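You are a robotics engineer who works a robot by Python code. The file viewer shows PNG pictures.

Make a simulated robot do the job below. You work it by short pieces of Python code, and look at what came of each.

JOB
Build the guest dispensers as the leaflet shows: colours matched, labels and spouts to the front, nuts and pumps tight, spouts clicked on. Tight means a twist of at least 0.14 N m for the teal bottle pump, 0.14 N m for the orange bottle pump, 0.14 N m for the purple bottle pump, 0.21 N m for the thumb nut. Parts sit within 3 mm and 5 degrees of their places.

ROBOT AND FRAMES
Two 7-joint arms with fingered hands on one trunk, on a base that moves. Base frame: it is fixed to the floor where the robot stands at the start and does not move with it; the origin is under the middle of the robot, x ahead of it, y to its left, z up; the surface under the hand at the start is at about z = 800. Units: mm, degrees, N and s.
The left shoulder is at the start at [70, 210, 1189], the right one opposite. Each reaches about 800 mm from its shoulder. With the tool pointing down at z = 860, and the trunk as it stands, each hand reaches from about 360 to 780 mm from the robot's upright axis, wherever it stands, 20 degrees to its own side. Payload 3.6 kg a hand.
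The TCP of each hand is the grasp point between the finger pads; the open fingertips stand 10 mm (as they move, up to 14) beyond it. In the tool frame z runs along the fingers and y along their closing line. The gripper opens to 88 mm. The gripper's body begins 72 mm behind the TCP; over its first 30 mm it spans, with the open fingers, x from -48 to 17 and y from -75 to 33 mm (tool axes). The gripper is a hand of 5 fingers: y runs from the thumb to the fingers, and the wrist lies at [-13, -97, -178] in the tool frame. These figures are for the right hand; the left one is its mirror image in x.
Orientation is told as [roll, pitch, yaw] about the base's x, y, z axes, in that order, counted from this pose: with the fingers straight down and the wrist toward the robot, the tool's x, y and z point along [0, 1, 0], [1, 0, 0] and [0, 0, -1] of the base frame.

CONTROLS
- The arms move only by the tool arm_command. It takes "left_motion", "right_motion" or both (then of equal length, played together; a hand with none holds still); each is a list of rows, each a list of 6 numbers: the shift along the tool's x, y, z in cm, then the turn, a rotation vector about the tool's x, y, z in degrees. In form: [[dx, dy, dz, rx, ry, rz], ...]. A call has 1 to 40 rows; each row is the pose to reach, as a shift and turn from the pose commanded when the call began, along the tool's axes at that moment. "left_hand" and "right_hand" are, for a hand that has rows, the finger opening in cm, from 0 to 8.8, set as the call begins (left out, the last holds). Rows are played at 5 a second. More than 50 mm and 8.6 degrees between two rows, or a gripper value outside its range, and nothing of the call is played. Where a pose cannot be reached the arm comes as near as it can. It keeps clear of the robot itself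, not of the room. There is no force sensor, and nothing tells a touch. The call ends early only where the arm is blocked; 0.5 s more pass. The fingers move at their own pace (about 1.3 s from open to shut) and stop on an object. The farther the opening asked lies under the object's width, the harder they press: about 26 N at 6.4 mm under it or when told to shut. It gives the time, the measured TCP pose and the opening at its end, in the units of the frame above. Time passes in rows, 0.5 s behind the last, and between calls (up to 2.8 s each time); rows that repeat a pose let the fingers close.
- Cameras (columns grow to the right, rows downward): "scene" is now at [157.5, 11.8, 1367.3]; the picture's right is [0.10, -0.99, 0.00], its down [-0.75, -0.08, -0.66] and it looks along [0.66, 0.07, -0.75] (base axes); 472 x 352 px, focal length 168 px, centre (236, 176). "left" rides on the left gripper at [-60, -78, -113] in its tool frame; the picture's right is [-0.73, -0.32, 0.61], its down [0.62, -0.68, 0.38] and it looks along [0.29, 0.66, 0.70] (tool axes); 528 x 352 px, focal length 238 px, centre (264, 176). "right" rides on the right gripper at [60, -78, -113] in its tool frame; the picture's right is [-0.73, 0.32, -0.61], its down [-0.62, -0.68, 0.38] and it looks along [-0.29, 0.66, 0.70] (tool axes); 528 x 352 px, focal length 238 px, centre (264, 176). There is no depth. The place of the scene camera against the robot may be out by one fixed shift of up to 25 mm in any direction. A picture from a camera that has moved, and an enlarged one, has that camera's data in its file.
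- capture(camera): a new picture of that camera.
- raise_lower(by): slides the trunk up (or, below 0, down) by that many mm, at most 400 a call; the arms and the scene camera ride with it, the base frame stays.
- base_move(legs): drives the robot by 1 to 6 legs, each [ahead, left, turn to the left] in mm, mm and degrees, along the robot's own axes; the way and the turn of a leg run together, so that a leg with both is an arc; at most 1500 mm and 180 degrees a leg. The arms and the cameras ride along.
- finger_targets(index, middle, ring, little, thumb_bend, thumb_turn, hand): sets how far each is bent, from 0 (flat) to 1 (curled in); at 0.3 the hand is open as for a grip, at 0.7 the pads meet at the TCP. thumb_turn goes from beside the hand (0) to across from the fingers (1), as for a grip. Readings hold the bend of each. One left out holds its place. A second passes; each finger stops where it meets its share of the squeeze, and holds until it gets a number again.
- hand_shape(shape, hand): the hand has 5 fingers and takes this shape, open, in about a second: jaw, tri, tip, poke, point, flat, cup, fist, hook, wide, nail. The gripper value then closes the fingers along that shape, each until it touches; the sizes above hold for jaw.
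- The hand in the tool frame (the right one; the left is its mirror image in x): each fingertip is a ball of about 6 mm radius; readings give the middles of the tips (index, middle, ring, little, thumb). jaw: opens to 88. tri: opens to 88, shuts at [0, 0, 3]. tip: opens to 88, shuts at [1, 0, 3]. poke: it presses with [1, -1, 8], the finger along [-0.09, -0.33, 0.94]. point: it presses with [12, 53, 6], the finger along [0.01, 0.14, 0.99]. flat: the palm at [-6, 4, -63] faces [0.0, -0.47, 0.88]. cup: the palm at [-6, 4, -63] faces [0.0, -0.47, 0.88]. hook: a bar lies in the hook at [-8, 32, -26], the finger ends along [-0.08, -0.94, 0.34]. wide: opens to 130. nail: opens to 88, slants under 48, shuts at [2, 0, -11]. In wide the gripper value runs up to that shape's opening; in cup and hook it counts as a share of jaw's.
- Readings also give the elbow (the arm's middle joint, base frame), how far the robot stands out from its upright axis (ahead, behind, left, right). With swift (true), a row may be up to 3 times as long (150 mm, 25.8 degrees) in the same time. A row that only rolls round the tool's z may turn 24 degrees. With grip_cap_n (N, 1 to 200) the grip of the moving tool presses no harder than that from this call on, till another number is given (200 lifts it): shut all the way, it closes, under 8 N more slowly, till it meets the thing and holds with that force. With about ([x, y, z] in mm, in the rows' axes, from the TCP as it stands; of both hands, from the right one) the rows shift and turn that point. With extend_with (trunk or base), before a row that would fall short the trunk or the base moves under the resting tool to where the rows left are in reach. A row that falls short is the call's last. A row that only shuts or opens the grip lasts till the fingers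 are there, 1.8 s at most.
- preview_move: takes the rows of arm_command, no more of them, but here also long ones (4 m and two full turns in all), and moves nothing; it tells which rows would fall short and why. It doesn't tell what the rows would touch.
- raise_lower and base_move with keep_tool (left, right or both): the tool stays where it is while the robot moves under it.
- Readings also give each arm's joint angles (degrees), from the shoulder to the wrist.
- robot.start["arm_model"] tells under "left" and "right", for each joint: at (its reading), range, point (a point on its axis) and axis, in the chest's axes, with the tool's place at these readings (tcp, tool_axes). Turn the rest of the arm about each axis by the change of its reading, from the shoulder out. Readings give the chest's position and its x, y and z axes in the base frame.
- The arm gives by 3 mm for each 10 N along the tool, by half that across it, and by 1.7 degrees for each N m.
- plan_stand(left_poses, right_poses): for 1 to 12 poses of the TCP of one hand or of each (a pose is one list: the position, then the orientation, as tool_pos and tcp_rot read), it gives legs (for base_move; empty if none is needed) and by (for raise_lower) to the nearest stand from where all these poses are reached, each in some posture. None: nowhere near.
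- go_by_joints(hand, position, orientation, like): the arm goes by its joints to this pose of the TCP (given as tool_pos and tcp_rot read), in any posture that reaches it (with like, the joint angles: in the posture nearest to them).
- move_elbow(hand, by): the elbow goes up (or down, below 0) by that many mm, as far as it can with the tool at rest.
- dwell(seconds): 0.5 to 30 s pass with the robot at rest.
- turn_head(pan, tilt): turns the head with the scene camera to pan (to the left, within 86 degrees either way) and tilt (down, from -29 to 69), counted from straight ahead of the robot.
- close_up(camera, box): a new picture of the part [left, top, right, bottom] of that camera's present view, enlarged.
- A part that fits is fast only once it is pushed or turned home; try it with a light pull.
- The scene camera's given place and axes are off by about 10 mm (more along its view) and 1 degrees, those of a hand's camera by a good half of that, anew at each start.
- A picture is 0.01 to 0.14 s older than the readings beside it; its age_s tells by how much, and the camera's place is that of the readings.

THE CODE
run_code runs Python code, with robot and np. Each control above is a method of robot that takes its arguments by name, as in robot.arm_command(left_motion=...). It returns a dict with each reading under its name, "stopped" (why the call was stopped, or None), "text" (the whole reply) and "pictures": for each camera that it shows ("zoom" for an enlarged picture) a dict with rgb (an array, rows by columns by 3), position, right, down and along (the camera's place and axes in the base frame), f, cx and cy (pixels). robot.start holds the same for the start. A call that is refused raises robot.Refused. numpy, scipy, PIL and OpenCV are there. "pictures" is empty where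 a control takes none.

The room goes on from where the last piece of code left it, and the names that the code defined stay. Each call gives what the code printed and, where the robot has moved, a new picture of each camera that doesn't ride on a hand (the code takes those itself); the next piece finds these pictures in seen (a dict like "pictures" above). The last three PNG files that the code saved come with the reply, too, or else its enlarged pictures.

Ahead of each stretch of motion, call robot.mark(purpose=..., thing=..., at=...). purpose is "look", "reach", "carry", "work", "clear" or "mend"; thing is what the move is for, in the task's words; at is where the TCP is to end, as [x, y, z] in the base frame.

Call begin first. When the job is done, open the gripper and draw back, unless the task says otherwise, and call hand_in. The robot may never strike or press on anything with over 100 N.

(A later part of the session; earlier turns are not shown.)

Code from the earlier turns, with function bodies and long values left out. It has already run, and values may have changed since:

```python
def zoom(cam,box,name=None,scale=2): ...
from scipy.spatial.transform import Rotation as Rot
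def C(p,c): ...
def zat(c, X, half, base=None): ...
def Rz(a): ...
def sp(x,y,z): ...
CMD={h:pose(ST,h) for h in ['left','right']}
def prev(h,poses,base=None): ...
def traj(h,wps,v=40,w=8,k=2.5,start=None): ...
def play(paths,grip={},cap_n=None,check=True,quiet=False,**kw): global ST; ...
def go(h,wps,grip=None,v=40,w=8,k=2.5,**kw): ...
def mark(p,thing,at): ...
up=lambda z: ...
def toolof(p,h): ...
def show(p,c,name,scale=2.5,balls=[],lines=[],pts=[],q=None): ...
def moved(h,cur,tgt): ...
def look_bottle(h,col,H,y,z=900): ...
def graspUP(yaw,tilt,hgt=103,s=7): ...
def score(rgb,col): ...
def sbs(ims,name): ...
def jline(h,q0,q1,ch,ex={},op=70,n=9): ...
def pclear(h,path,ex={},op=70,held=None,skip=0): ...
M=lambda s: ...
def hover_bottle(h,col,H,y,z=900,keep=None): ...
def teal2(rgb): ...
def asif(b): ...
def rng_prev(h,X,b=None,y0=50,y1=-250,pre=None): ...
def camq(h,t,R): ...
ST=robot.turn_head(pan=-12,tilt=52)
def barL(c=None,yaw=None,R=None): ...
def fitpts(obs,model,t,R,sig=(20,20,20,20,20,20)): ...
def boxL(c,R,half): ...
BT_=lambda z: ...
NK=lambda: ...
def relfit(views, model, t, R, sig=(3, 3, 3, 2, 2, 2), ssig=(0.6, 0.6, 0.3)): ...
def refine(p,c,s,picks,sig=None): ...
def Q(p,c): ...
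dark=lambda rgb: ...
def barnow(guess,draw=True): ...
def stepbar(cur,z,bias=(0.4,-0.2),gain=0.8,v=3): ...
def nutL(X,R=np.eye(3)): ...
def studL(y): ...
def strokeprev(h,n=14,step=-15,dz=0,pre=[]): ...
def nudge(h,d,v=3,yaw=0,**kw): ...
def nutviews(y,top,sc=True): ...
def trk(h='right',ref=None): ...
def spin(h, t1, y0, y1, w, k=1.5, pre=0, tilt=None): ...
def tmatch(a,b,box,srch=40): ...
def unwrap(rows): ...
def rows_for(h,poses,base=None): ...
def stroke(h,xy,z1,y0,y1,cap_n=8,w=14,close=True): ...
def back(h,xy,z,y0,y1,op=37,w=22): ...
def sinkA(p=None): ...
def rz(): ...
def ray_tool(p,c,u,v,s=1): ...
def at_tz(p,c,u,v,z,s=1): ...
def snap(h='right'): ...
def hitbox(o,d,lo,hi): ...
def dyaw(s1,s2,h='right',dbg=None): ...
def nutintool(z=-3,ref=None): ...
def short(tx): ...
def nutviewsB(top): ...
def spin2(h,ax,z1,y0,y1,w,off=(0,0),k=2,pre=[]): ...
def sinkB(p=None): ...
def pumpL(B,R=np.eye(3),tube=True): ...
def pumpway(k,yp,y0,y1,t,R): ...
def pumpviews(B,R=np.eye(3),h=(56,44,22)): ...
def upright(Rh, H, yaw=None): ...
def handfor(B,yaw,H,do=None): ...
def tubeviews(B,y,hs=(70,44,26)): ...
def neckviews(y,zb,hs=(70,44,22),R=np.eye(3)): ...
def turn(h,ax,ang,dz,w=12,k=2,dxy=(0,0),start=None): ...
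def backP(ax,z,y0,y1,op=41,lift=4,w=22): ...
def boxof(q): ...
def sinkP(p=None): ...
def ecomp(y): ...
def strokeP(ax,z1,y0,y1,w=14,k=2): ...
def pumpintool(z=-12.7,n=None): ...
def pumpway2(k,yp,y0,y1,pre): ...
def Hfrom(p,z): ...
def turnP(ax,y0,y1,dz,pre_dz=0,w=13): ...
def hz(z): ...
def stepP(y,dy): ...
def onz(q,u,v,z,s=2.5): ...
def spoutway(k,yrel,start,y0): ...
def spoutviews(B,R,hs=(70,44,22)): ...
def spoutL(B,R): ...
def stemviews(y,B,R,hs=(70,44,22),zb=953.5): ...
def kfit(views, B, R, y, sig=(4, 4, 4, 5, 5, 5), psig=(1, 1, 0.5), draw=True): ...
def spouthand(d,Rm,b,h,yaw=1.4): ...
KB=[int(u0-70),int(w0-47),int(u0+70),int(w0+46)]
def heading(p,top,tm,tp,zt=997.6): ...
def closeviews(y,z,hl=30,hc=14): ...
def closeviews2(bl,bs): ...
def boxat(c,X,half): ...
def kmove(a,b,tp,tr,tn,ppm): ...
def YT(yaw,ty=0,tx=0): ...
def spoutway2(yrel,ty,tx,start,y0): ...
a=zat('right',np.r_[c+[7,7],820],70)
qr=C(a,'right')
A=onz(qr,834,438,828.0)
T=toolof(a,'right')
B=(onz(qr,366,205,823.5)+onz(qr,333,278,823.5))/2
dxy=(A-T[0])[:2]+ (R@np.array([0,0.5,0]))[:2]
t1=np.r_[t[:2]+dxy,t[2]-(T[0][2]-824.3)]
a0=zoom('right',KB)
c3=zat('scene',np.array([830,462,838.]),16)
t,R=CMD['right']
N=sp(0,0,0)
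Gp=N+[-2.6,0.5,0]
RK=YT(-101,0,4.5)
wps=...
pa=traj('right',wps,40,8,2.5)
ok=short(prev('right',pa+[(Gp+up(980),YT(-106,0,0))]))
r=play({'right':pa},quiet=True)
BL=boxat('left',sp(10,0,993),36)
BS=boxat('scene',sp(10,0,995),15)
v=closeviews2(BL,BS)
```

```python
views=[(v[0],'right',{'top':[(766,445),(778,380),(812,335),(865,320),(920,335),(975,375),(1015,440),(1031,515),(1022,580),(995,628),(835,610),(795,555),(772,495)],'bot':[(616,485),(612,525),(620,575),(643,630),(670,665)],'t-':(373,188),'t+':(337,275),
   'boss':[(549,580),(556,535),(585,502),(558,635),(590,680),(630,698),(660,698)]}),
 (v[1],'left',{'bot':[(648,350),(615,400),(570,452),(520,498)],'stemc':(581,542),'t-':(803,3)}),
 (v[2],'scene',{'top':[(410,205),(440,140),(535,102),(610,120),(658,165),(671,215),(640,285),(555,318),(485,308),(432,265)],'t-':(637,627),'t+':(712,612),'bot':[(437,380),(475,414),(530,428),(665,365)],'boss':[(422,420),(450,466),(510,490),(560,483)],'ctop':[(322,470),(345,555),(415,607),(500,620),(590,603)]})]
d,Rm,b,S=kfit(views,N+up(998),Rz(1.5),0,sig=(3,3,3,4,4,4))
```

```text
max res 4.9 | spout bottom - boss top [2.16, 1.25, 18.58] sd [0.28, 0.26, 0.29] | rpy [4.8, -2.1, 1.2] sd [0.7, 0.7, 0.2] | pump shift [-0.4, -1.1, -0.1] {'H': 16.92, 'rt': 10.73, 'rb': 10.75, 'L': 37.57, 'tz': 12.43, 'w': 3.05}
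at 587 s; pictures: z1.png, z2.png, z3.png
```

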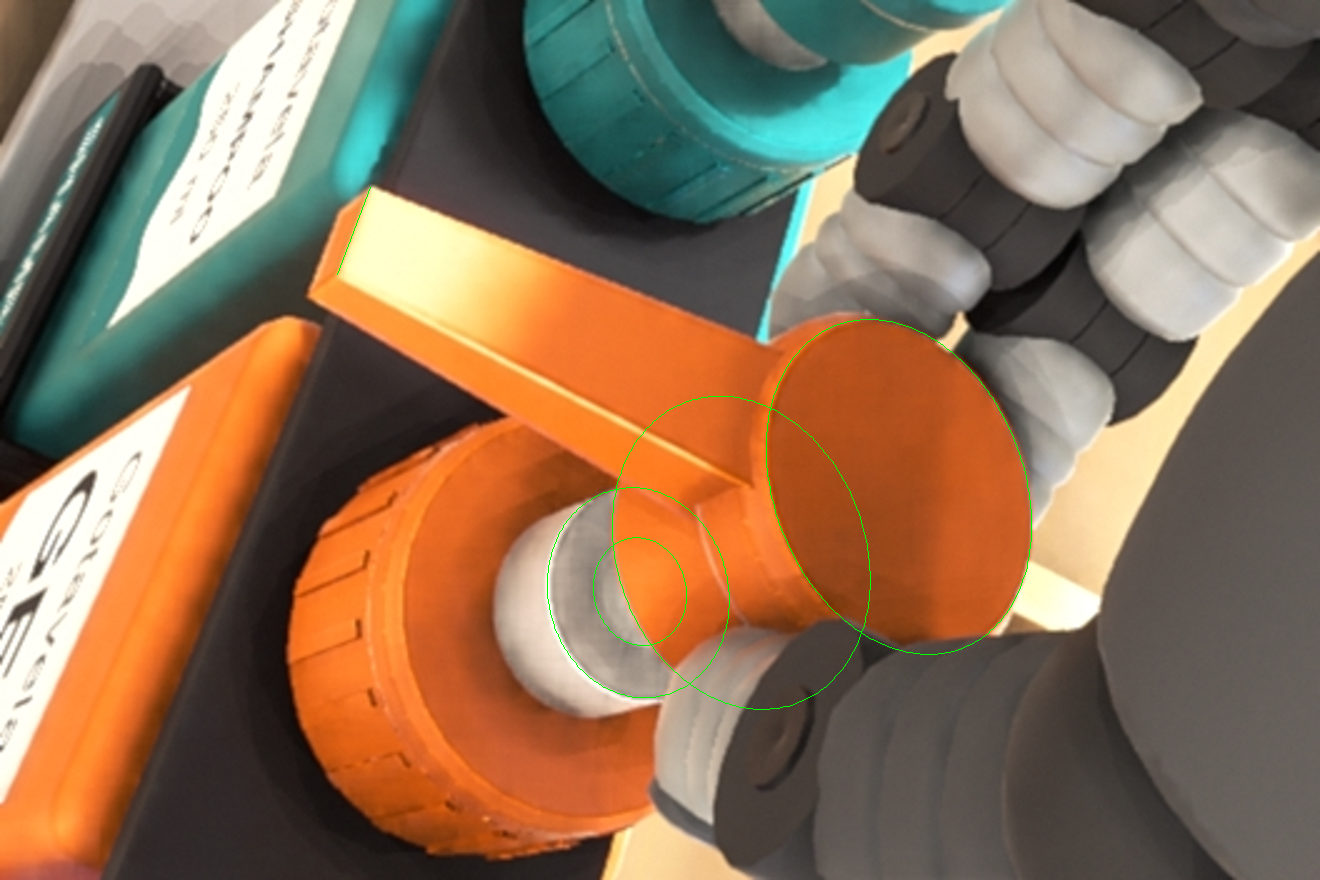

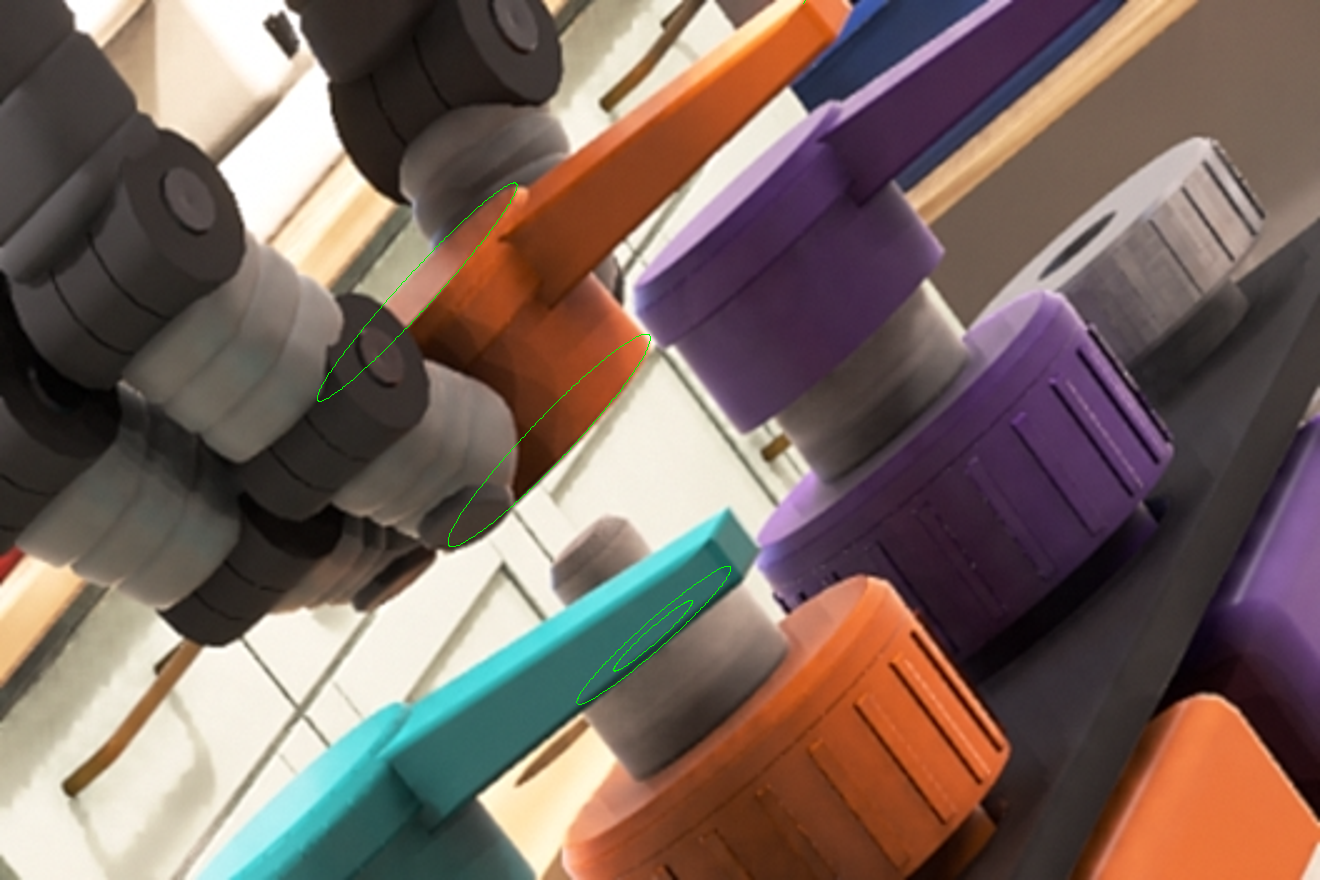

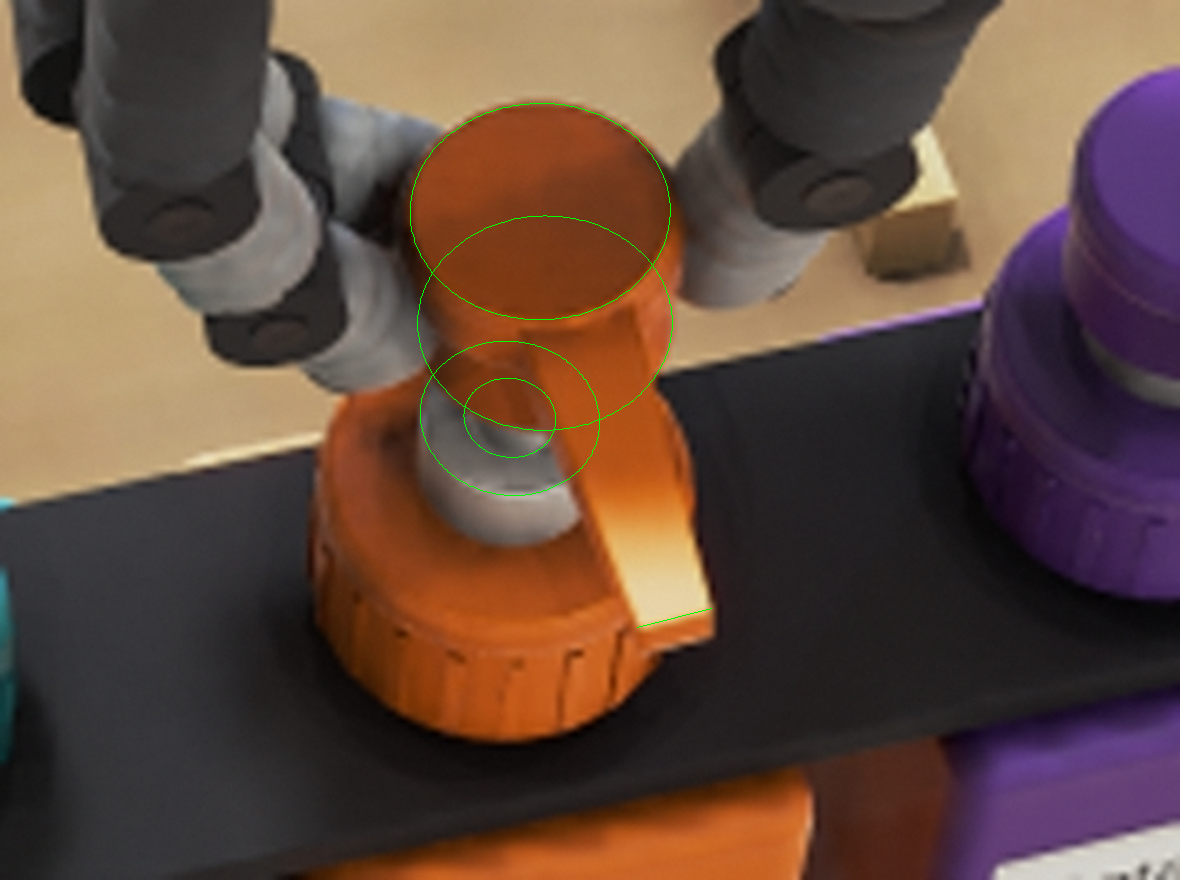

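```python
Rm2=Rot.from_euler('xyz',[4.6,-1.8,1.2],degrees=True).as_matrix()
t1,R1=spouthand(d,Rm2,b,12.6,yaw=0.8); print(t1-CMD['right'][0])
mark('work','orange spout',t1-up(12))
go('right',[(t1,R1,2,1.6),(t1-up(7),R1,2)],k=1,quiet=True); print(CMD['right'][0],ST['right_tool_pos'],ST['right_tcp_rot'],ST['right_fingertips'])
v=closeviews2(BL,BS)
```

```text
[-1.9 -0.5 -5.8]
[861.5 174.7 994.7] [863.5, 172.9, 997.5] [-1.0, -0.1, -101.8] [[7.4, 12.6, 3.1], [-6.9, 8.8, 2.6], [-21.4, -3.0, -54.4], [-30.8, -4.5, -58.6], [0.2, -16.9, 2.0]]
at 589 s; pictures: scene, z1.png, z2.png, z3.png
```

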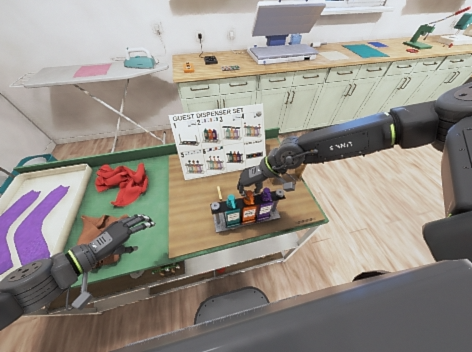

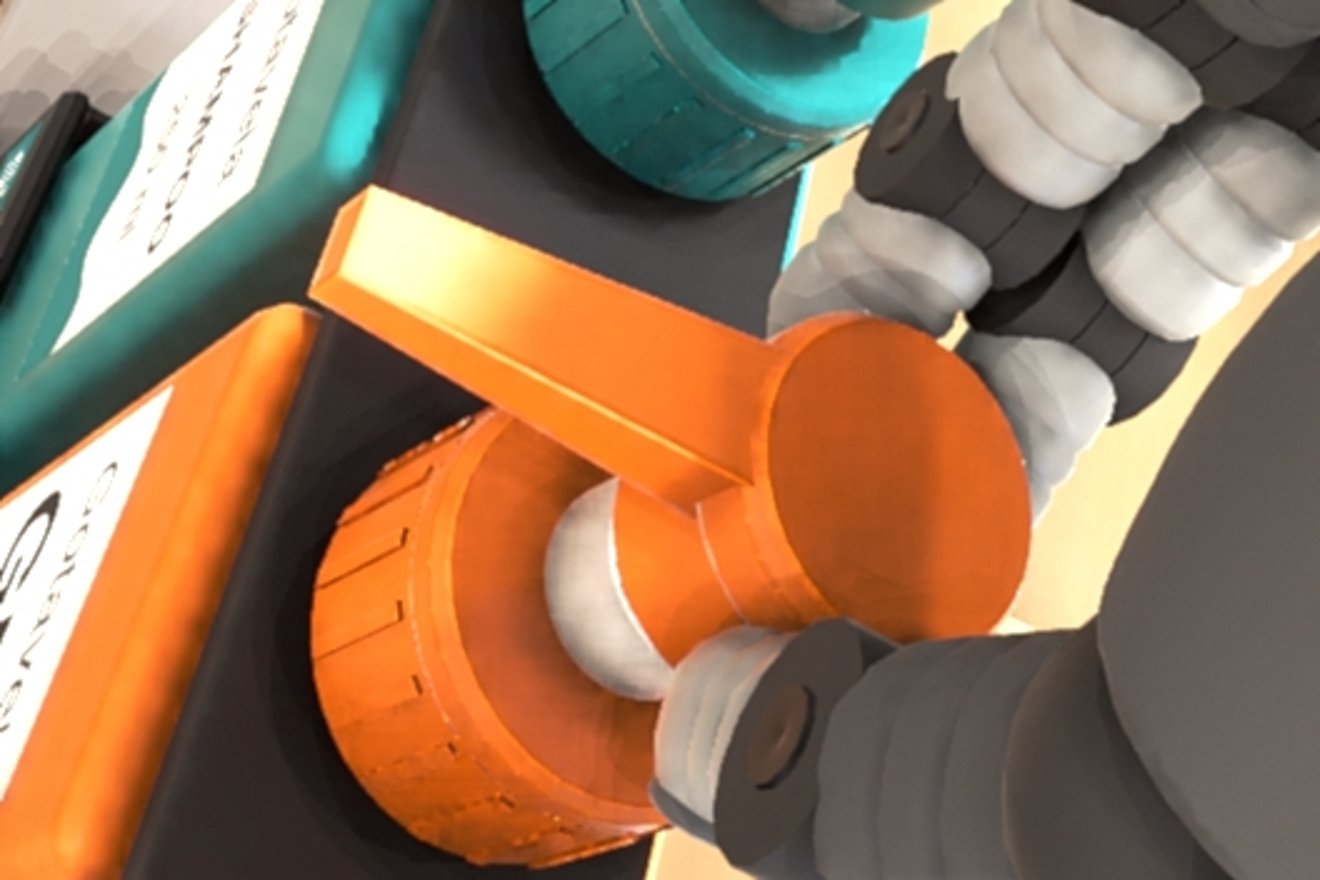

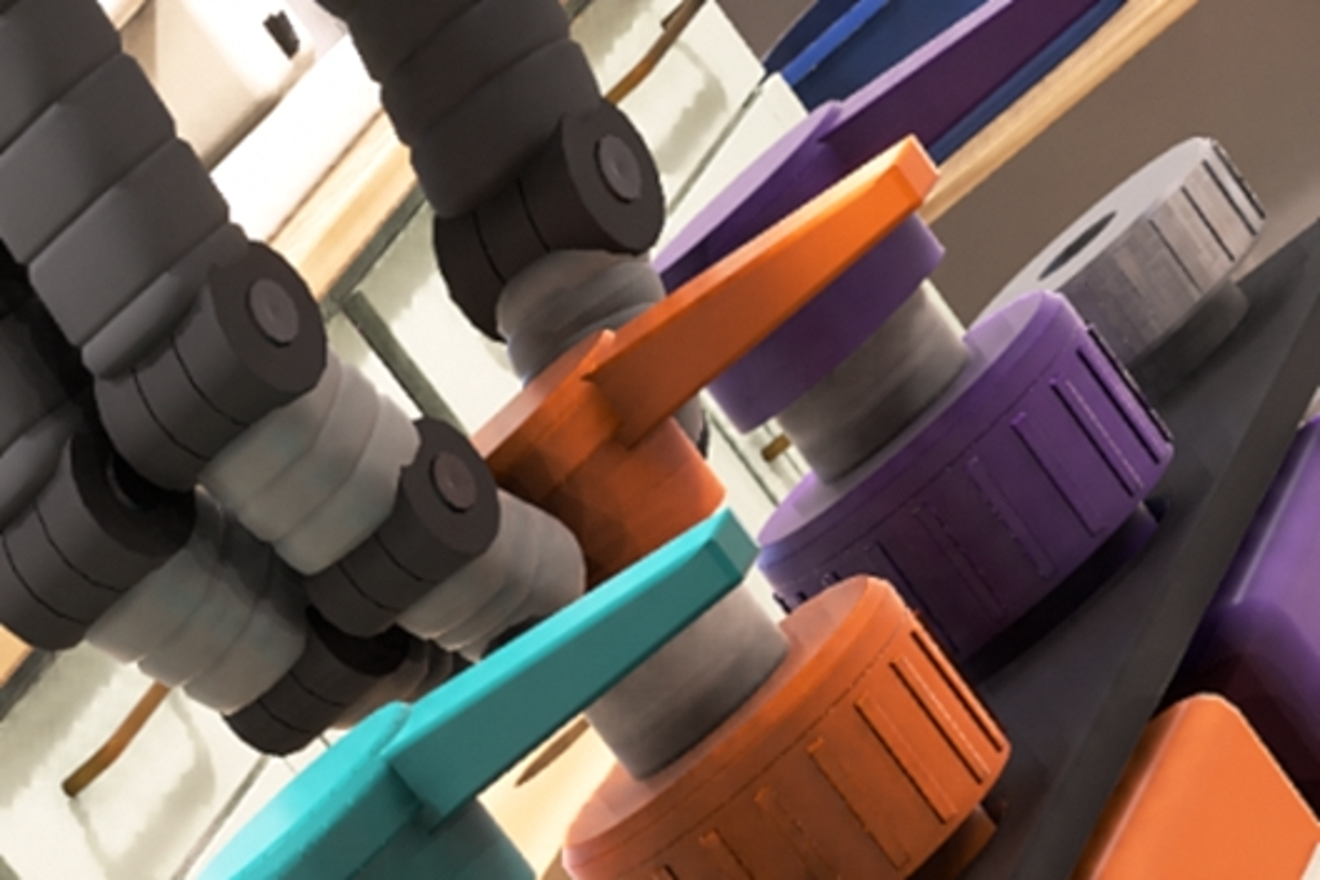

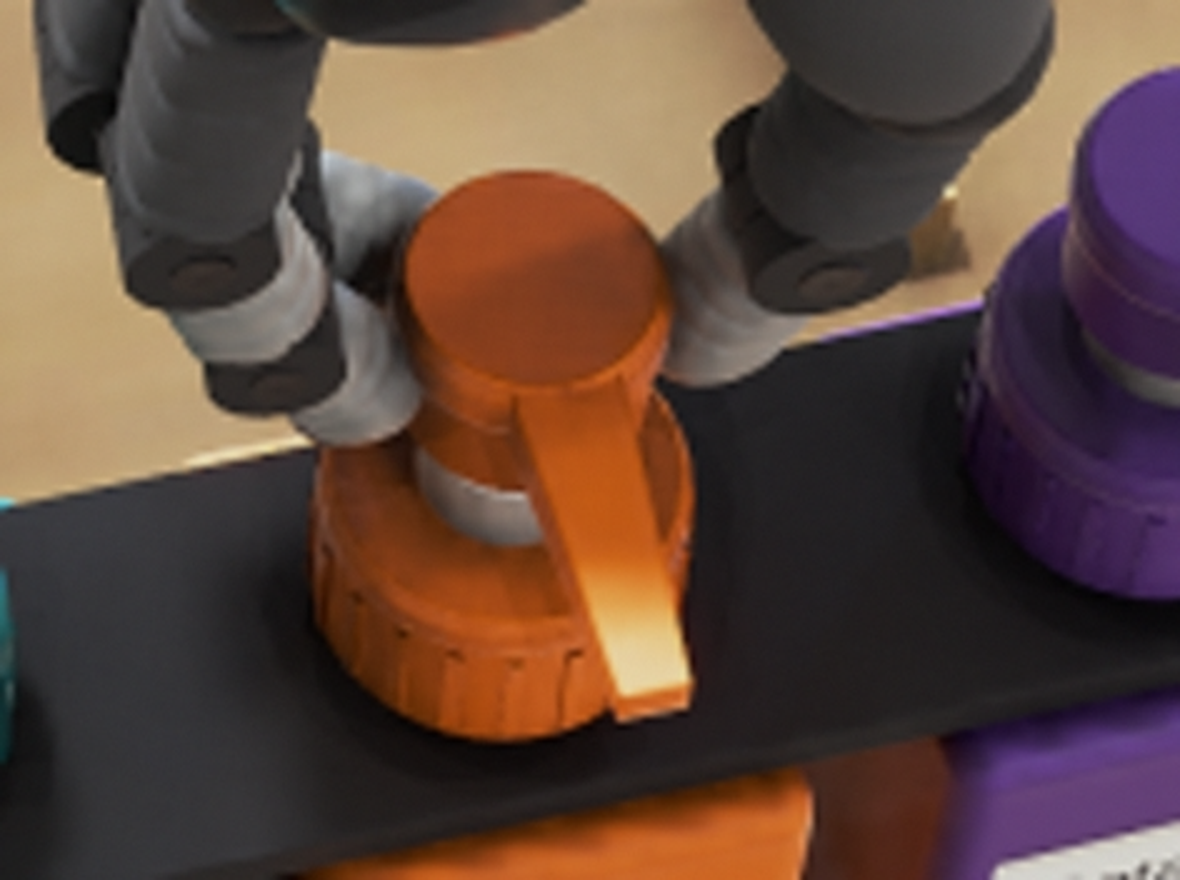

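```python
heading(v[2],(535,278),(618,698),(690,684),zt=1003.4)
V0=v; t,R=CMD['right']
go('right',[(t-up(4.3),R,1.2)],grip=0,cap_n=20,k=1,quiet=True); print(CMD['right'][0],ST['right_tool_pos'],ST['right_tcp_rot'],ST['right_gripper_width'],ST['right_fingertips'])
v=closeviews2(BL,BS)
kmove(V0[1],v[1],(560,320,700,450),(850,570,1020,800),(1020,280,1180,480),13.2)
```

```text
top [ 865.3  174.2 1003.4] len 37.8 heading 0.3
[861.5 174.7 990.4] [861.7, 172.3, 992.7] [-1.1, -0.2, -101.8] 12.5 [[7.9, 12.3, 3.5], [-9.2, 7.7, 3.3], [-20.7, -3.2, -54.9], [-31.6, -4.5, -59.6], [-0.1, -16.3, 1.4]]
spout vs pump: down 3.35 side -0.73; pump vs stand: down -0.07 side -0.49 0.93 0.99 0.98
at 590 s; pictures: scene, z1.png, z2.png, z3.png
```

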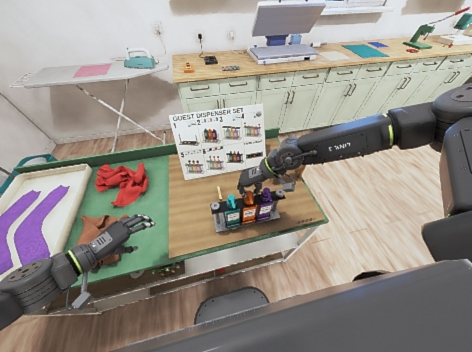

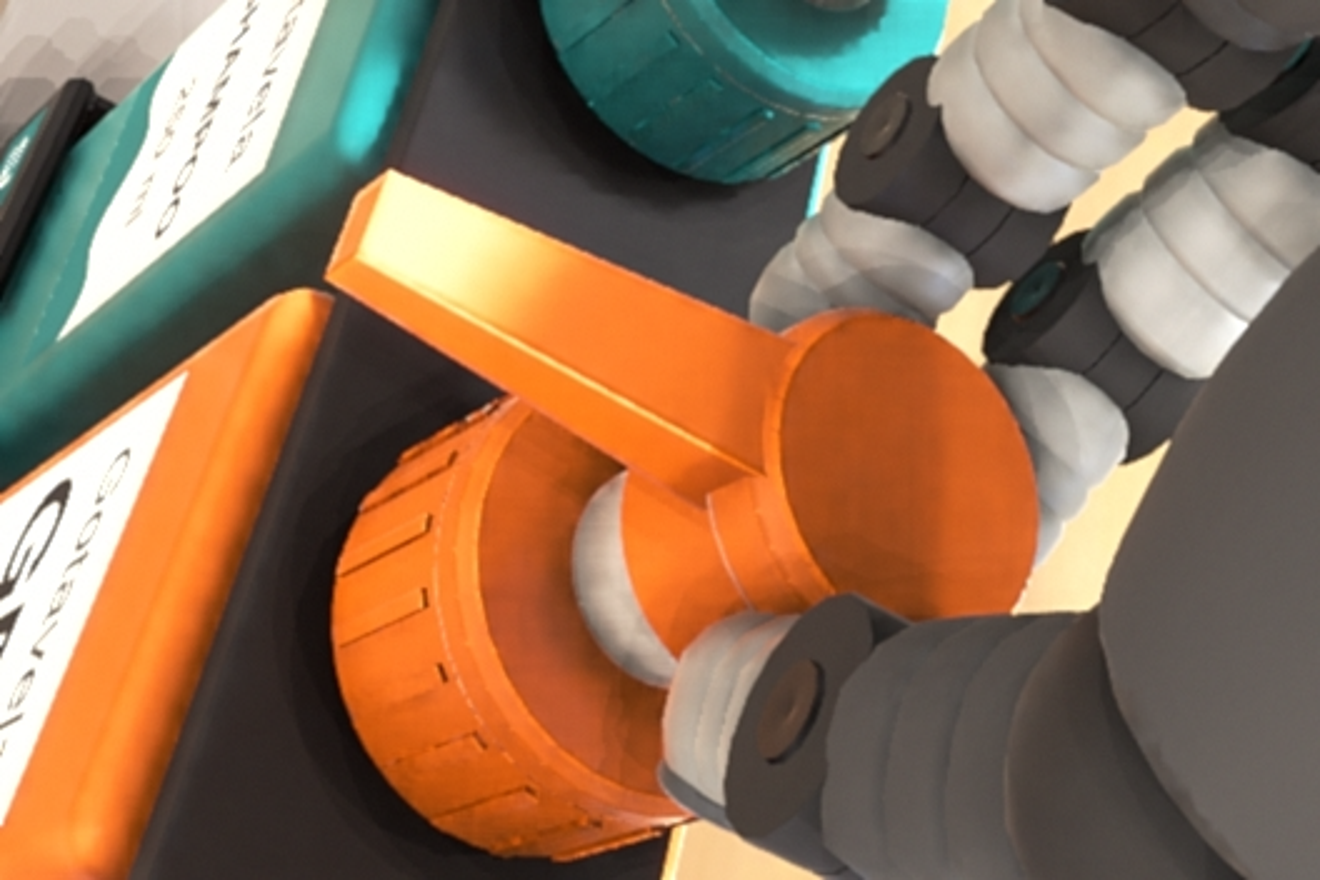

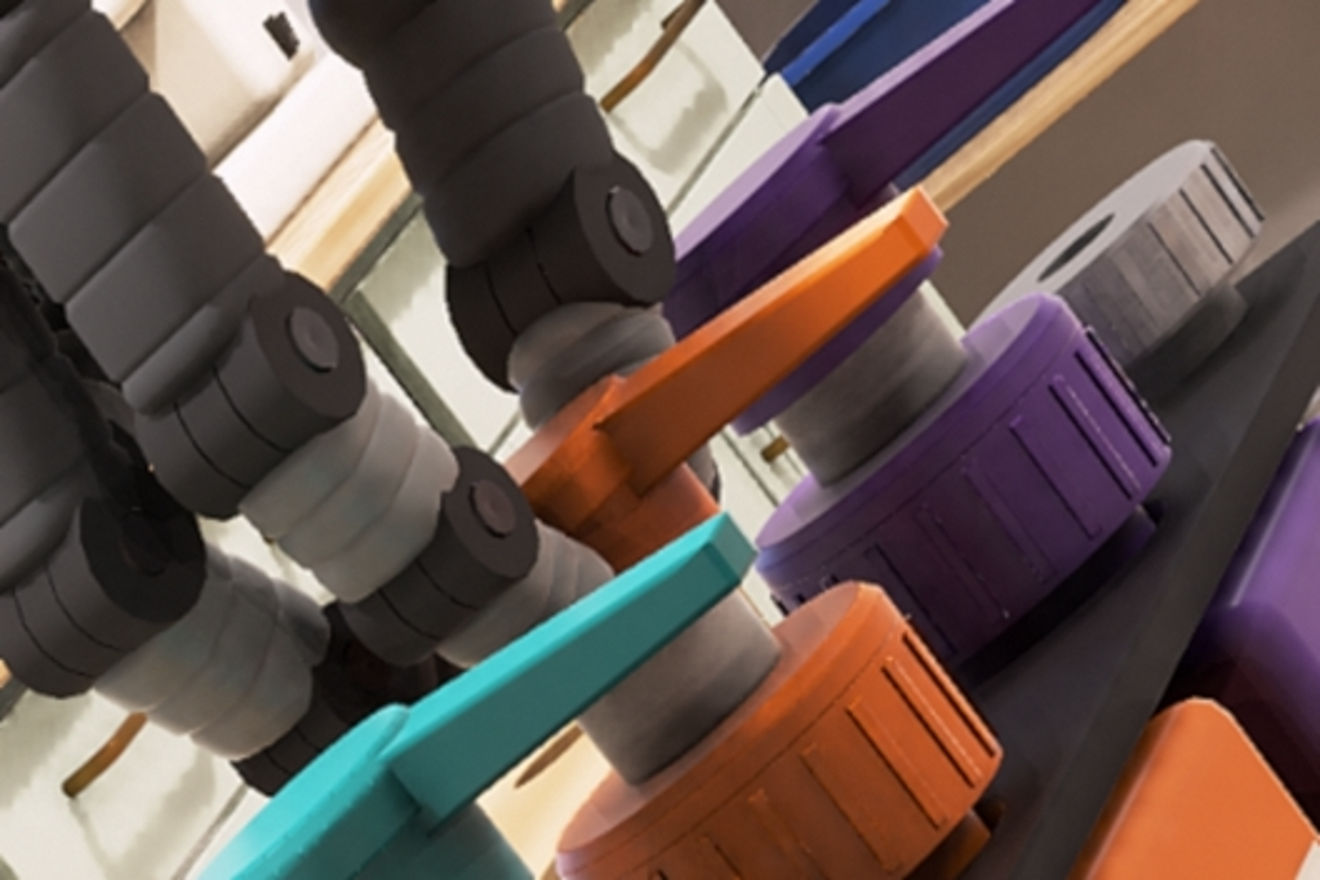

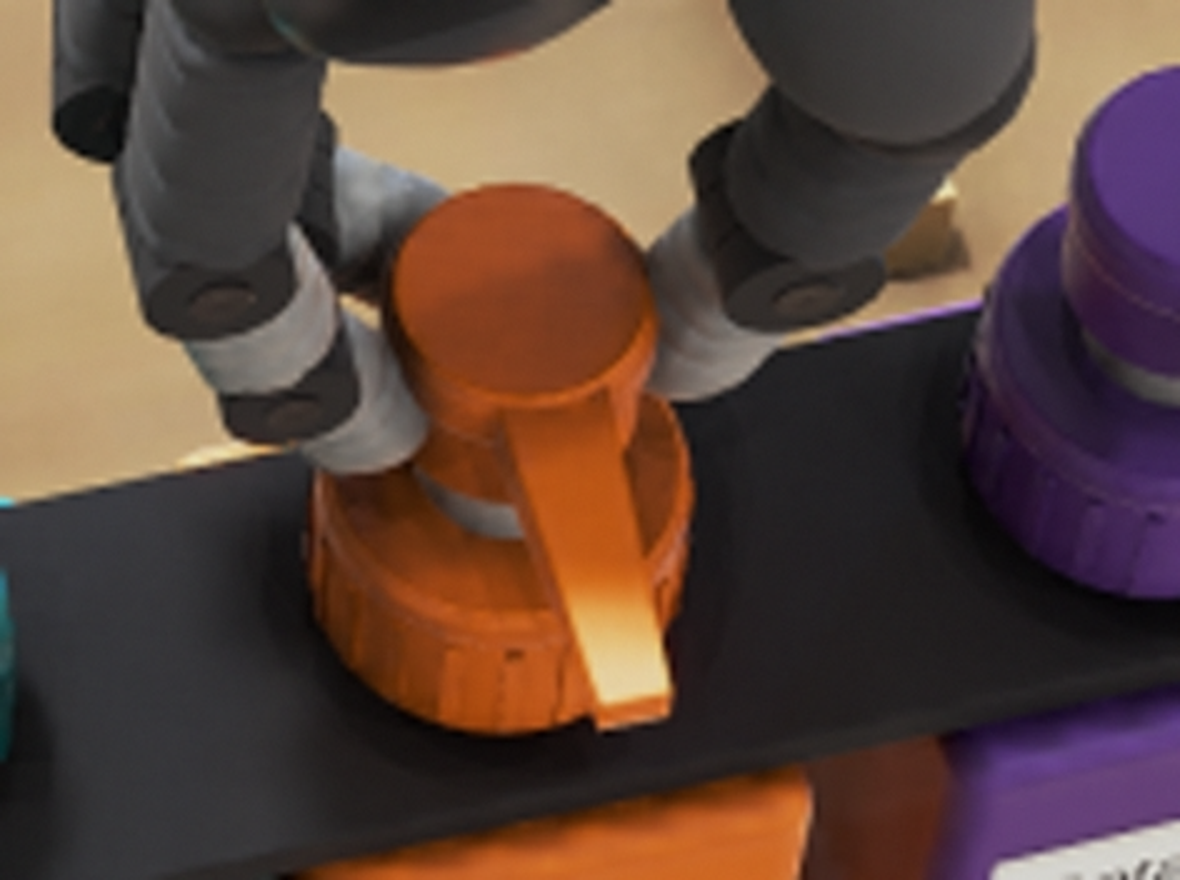

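```python
heading(v[2],(521,291),(601,707),(670,694),zt=1000)
V1=v; t,R=CMD['right']; R1=Rz(1.5)@R; TK=t+np.array([1.0,0.3,-1.0])
go('right',[(TK,R1,1.2,1.5),(TK-up(8.6),R1,2)],k=1,quiet=True); print(CMD['right'][0],ST['right_tool_pos'],ST['right_tcp_rot'],ST['right_gripper_width'],ST['right_fingertips'])
v=closeviews2(BL,BS); V2=v
kmove(V0[1],v[1],(620,280,760,420),(850,570,1020,800),(1020,280,1180,480),13.2) if False else kmove(V1[1],v[1],(600,340,760,480),(850,570,1020,800),(1020,280,1180,480),13.2)
```

```text
top [ 864.5  173.5 1000. ] len 37.6 heading -0.1
[862.5 175.  980.8] [863.2, 172.1, 986.9] [-0.9, -0.3, -100.2] 11.0 [[7.0, 13.2, 4.0], [-8.5, 0.3, -1.3], [-20.7, -3.2, -54.9], [-31.6, -4.5, -59.6], [-3.2, -11.5, 0.5]]
spout vs pump: down 0.70 side -0.66; pump vs stand: down 0.15 side 2.34 0.75 0.97 0.98
at 592 s; pictures: scene, z1.png, z2.png, z3.png
```

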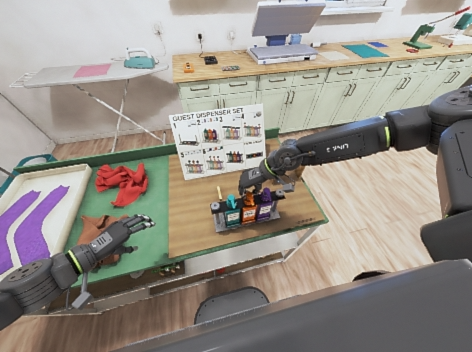

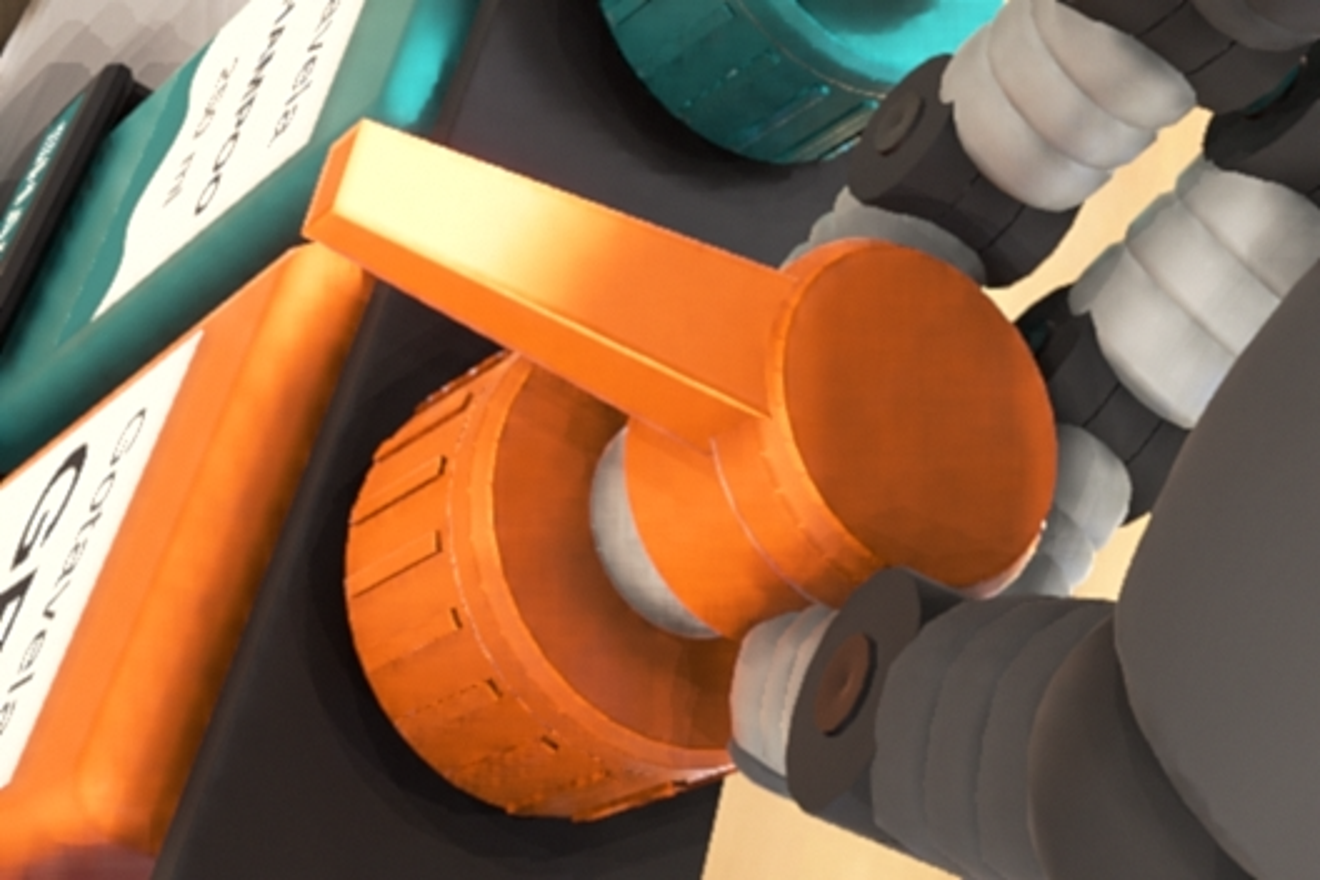

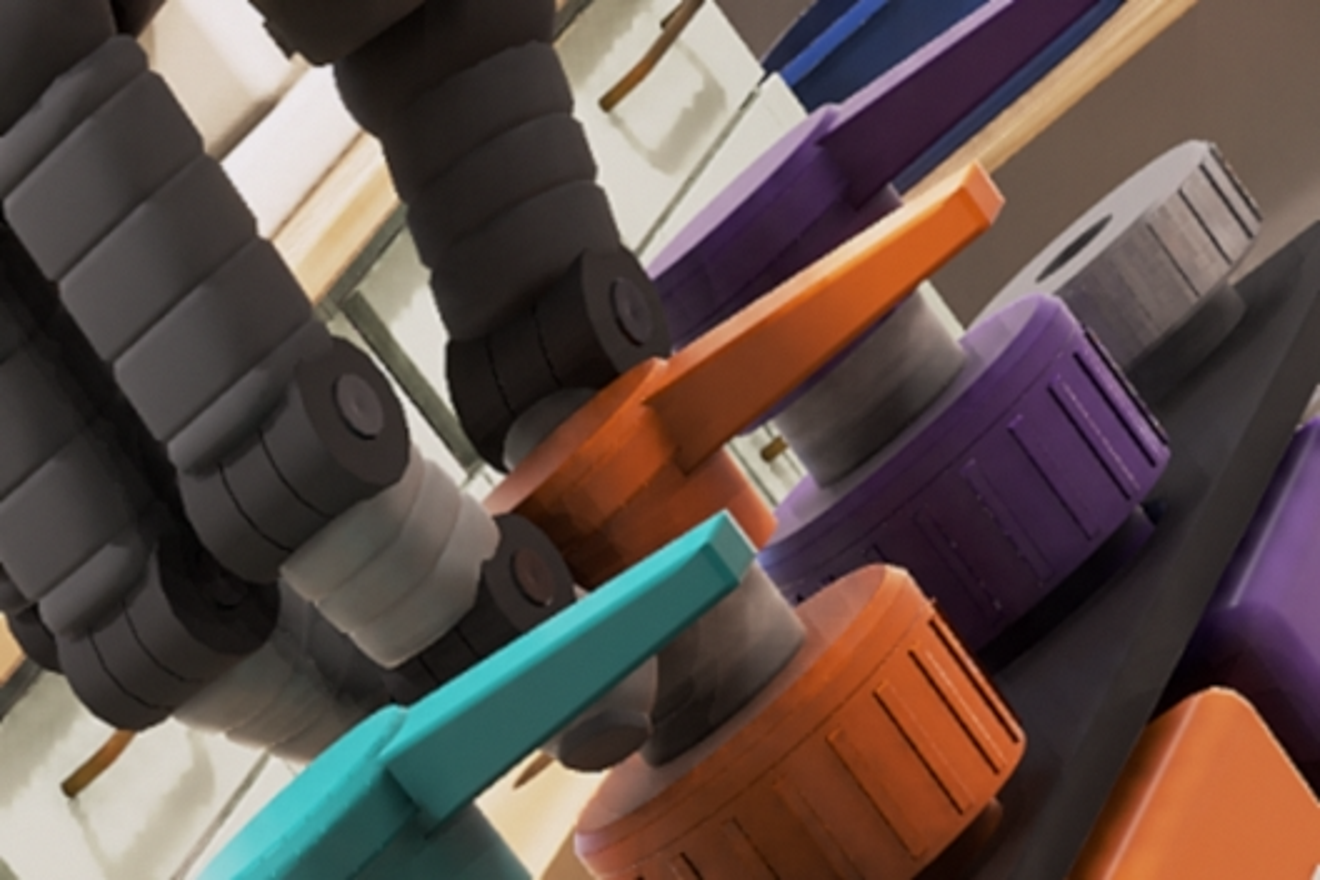

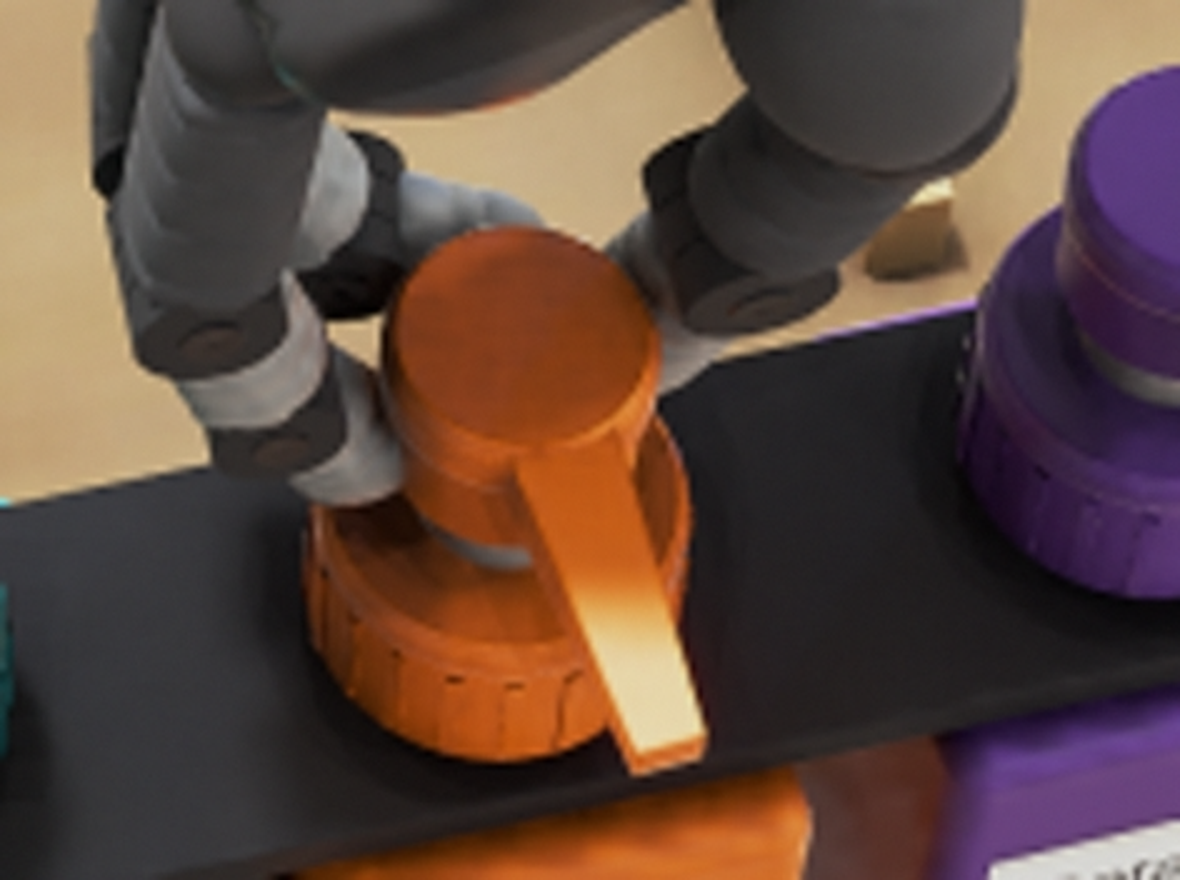

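```python
heading(v[2],(523,338),(637,757),(706,739),zt=997.9)
t,R=CMD['right']
go('right',[(t+np.array([-1.2,0.3,6.6]),R,2)],grip=0,cap_n=10,k=1,quiet=True); print(CMD['right'][0],ST['right_tool_pos'],ST['right_tcp_rot'],ST['right_gripper_width'],ST['right_fingertips'])
v=closeviews2(BL,BS)
kmove(V2[1],v[1],(630,330,800,480),(870,560,1030,790),(1020,280,1180,480),13.2)
```

```text
top [867.9 173.3 997.9] len 38.2 heading 4.1
[861.3 175.3 987.4] [860.3, 172.2, 987.8] [-0.7, -0.2, -100.2] 12.4 [[7.0, 13.2, 4.0], [-8.0, 5.7, 1.8], [-20.7, -3.2, -54.9], [-31.6, -4.5, -59.6], [-1.1, -12.1, 1.9]]
spout vs pump: down -0.05 side -0.17; pump vs stand: down -0.00 side 0.15 0.93 0.99 0.99
at 593 s; pictures: scene, z1.png, z2.png, z3.png
```

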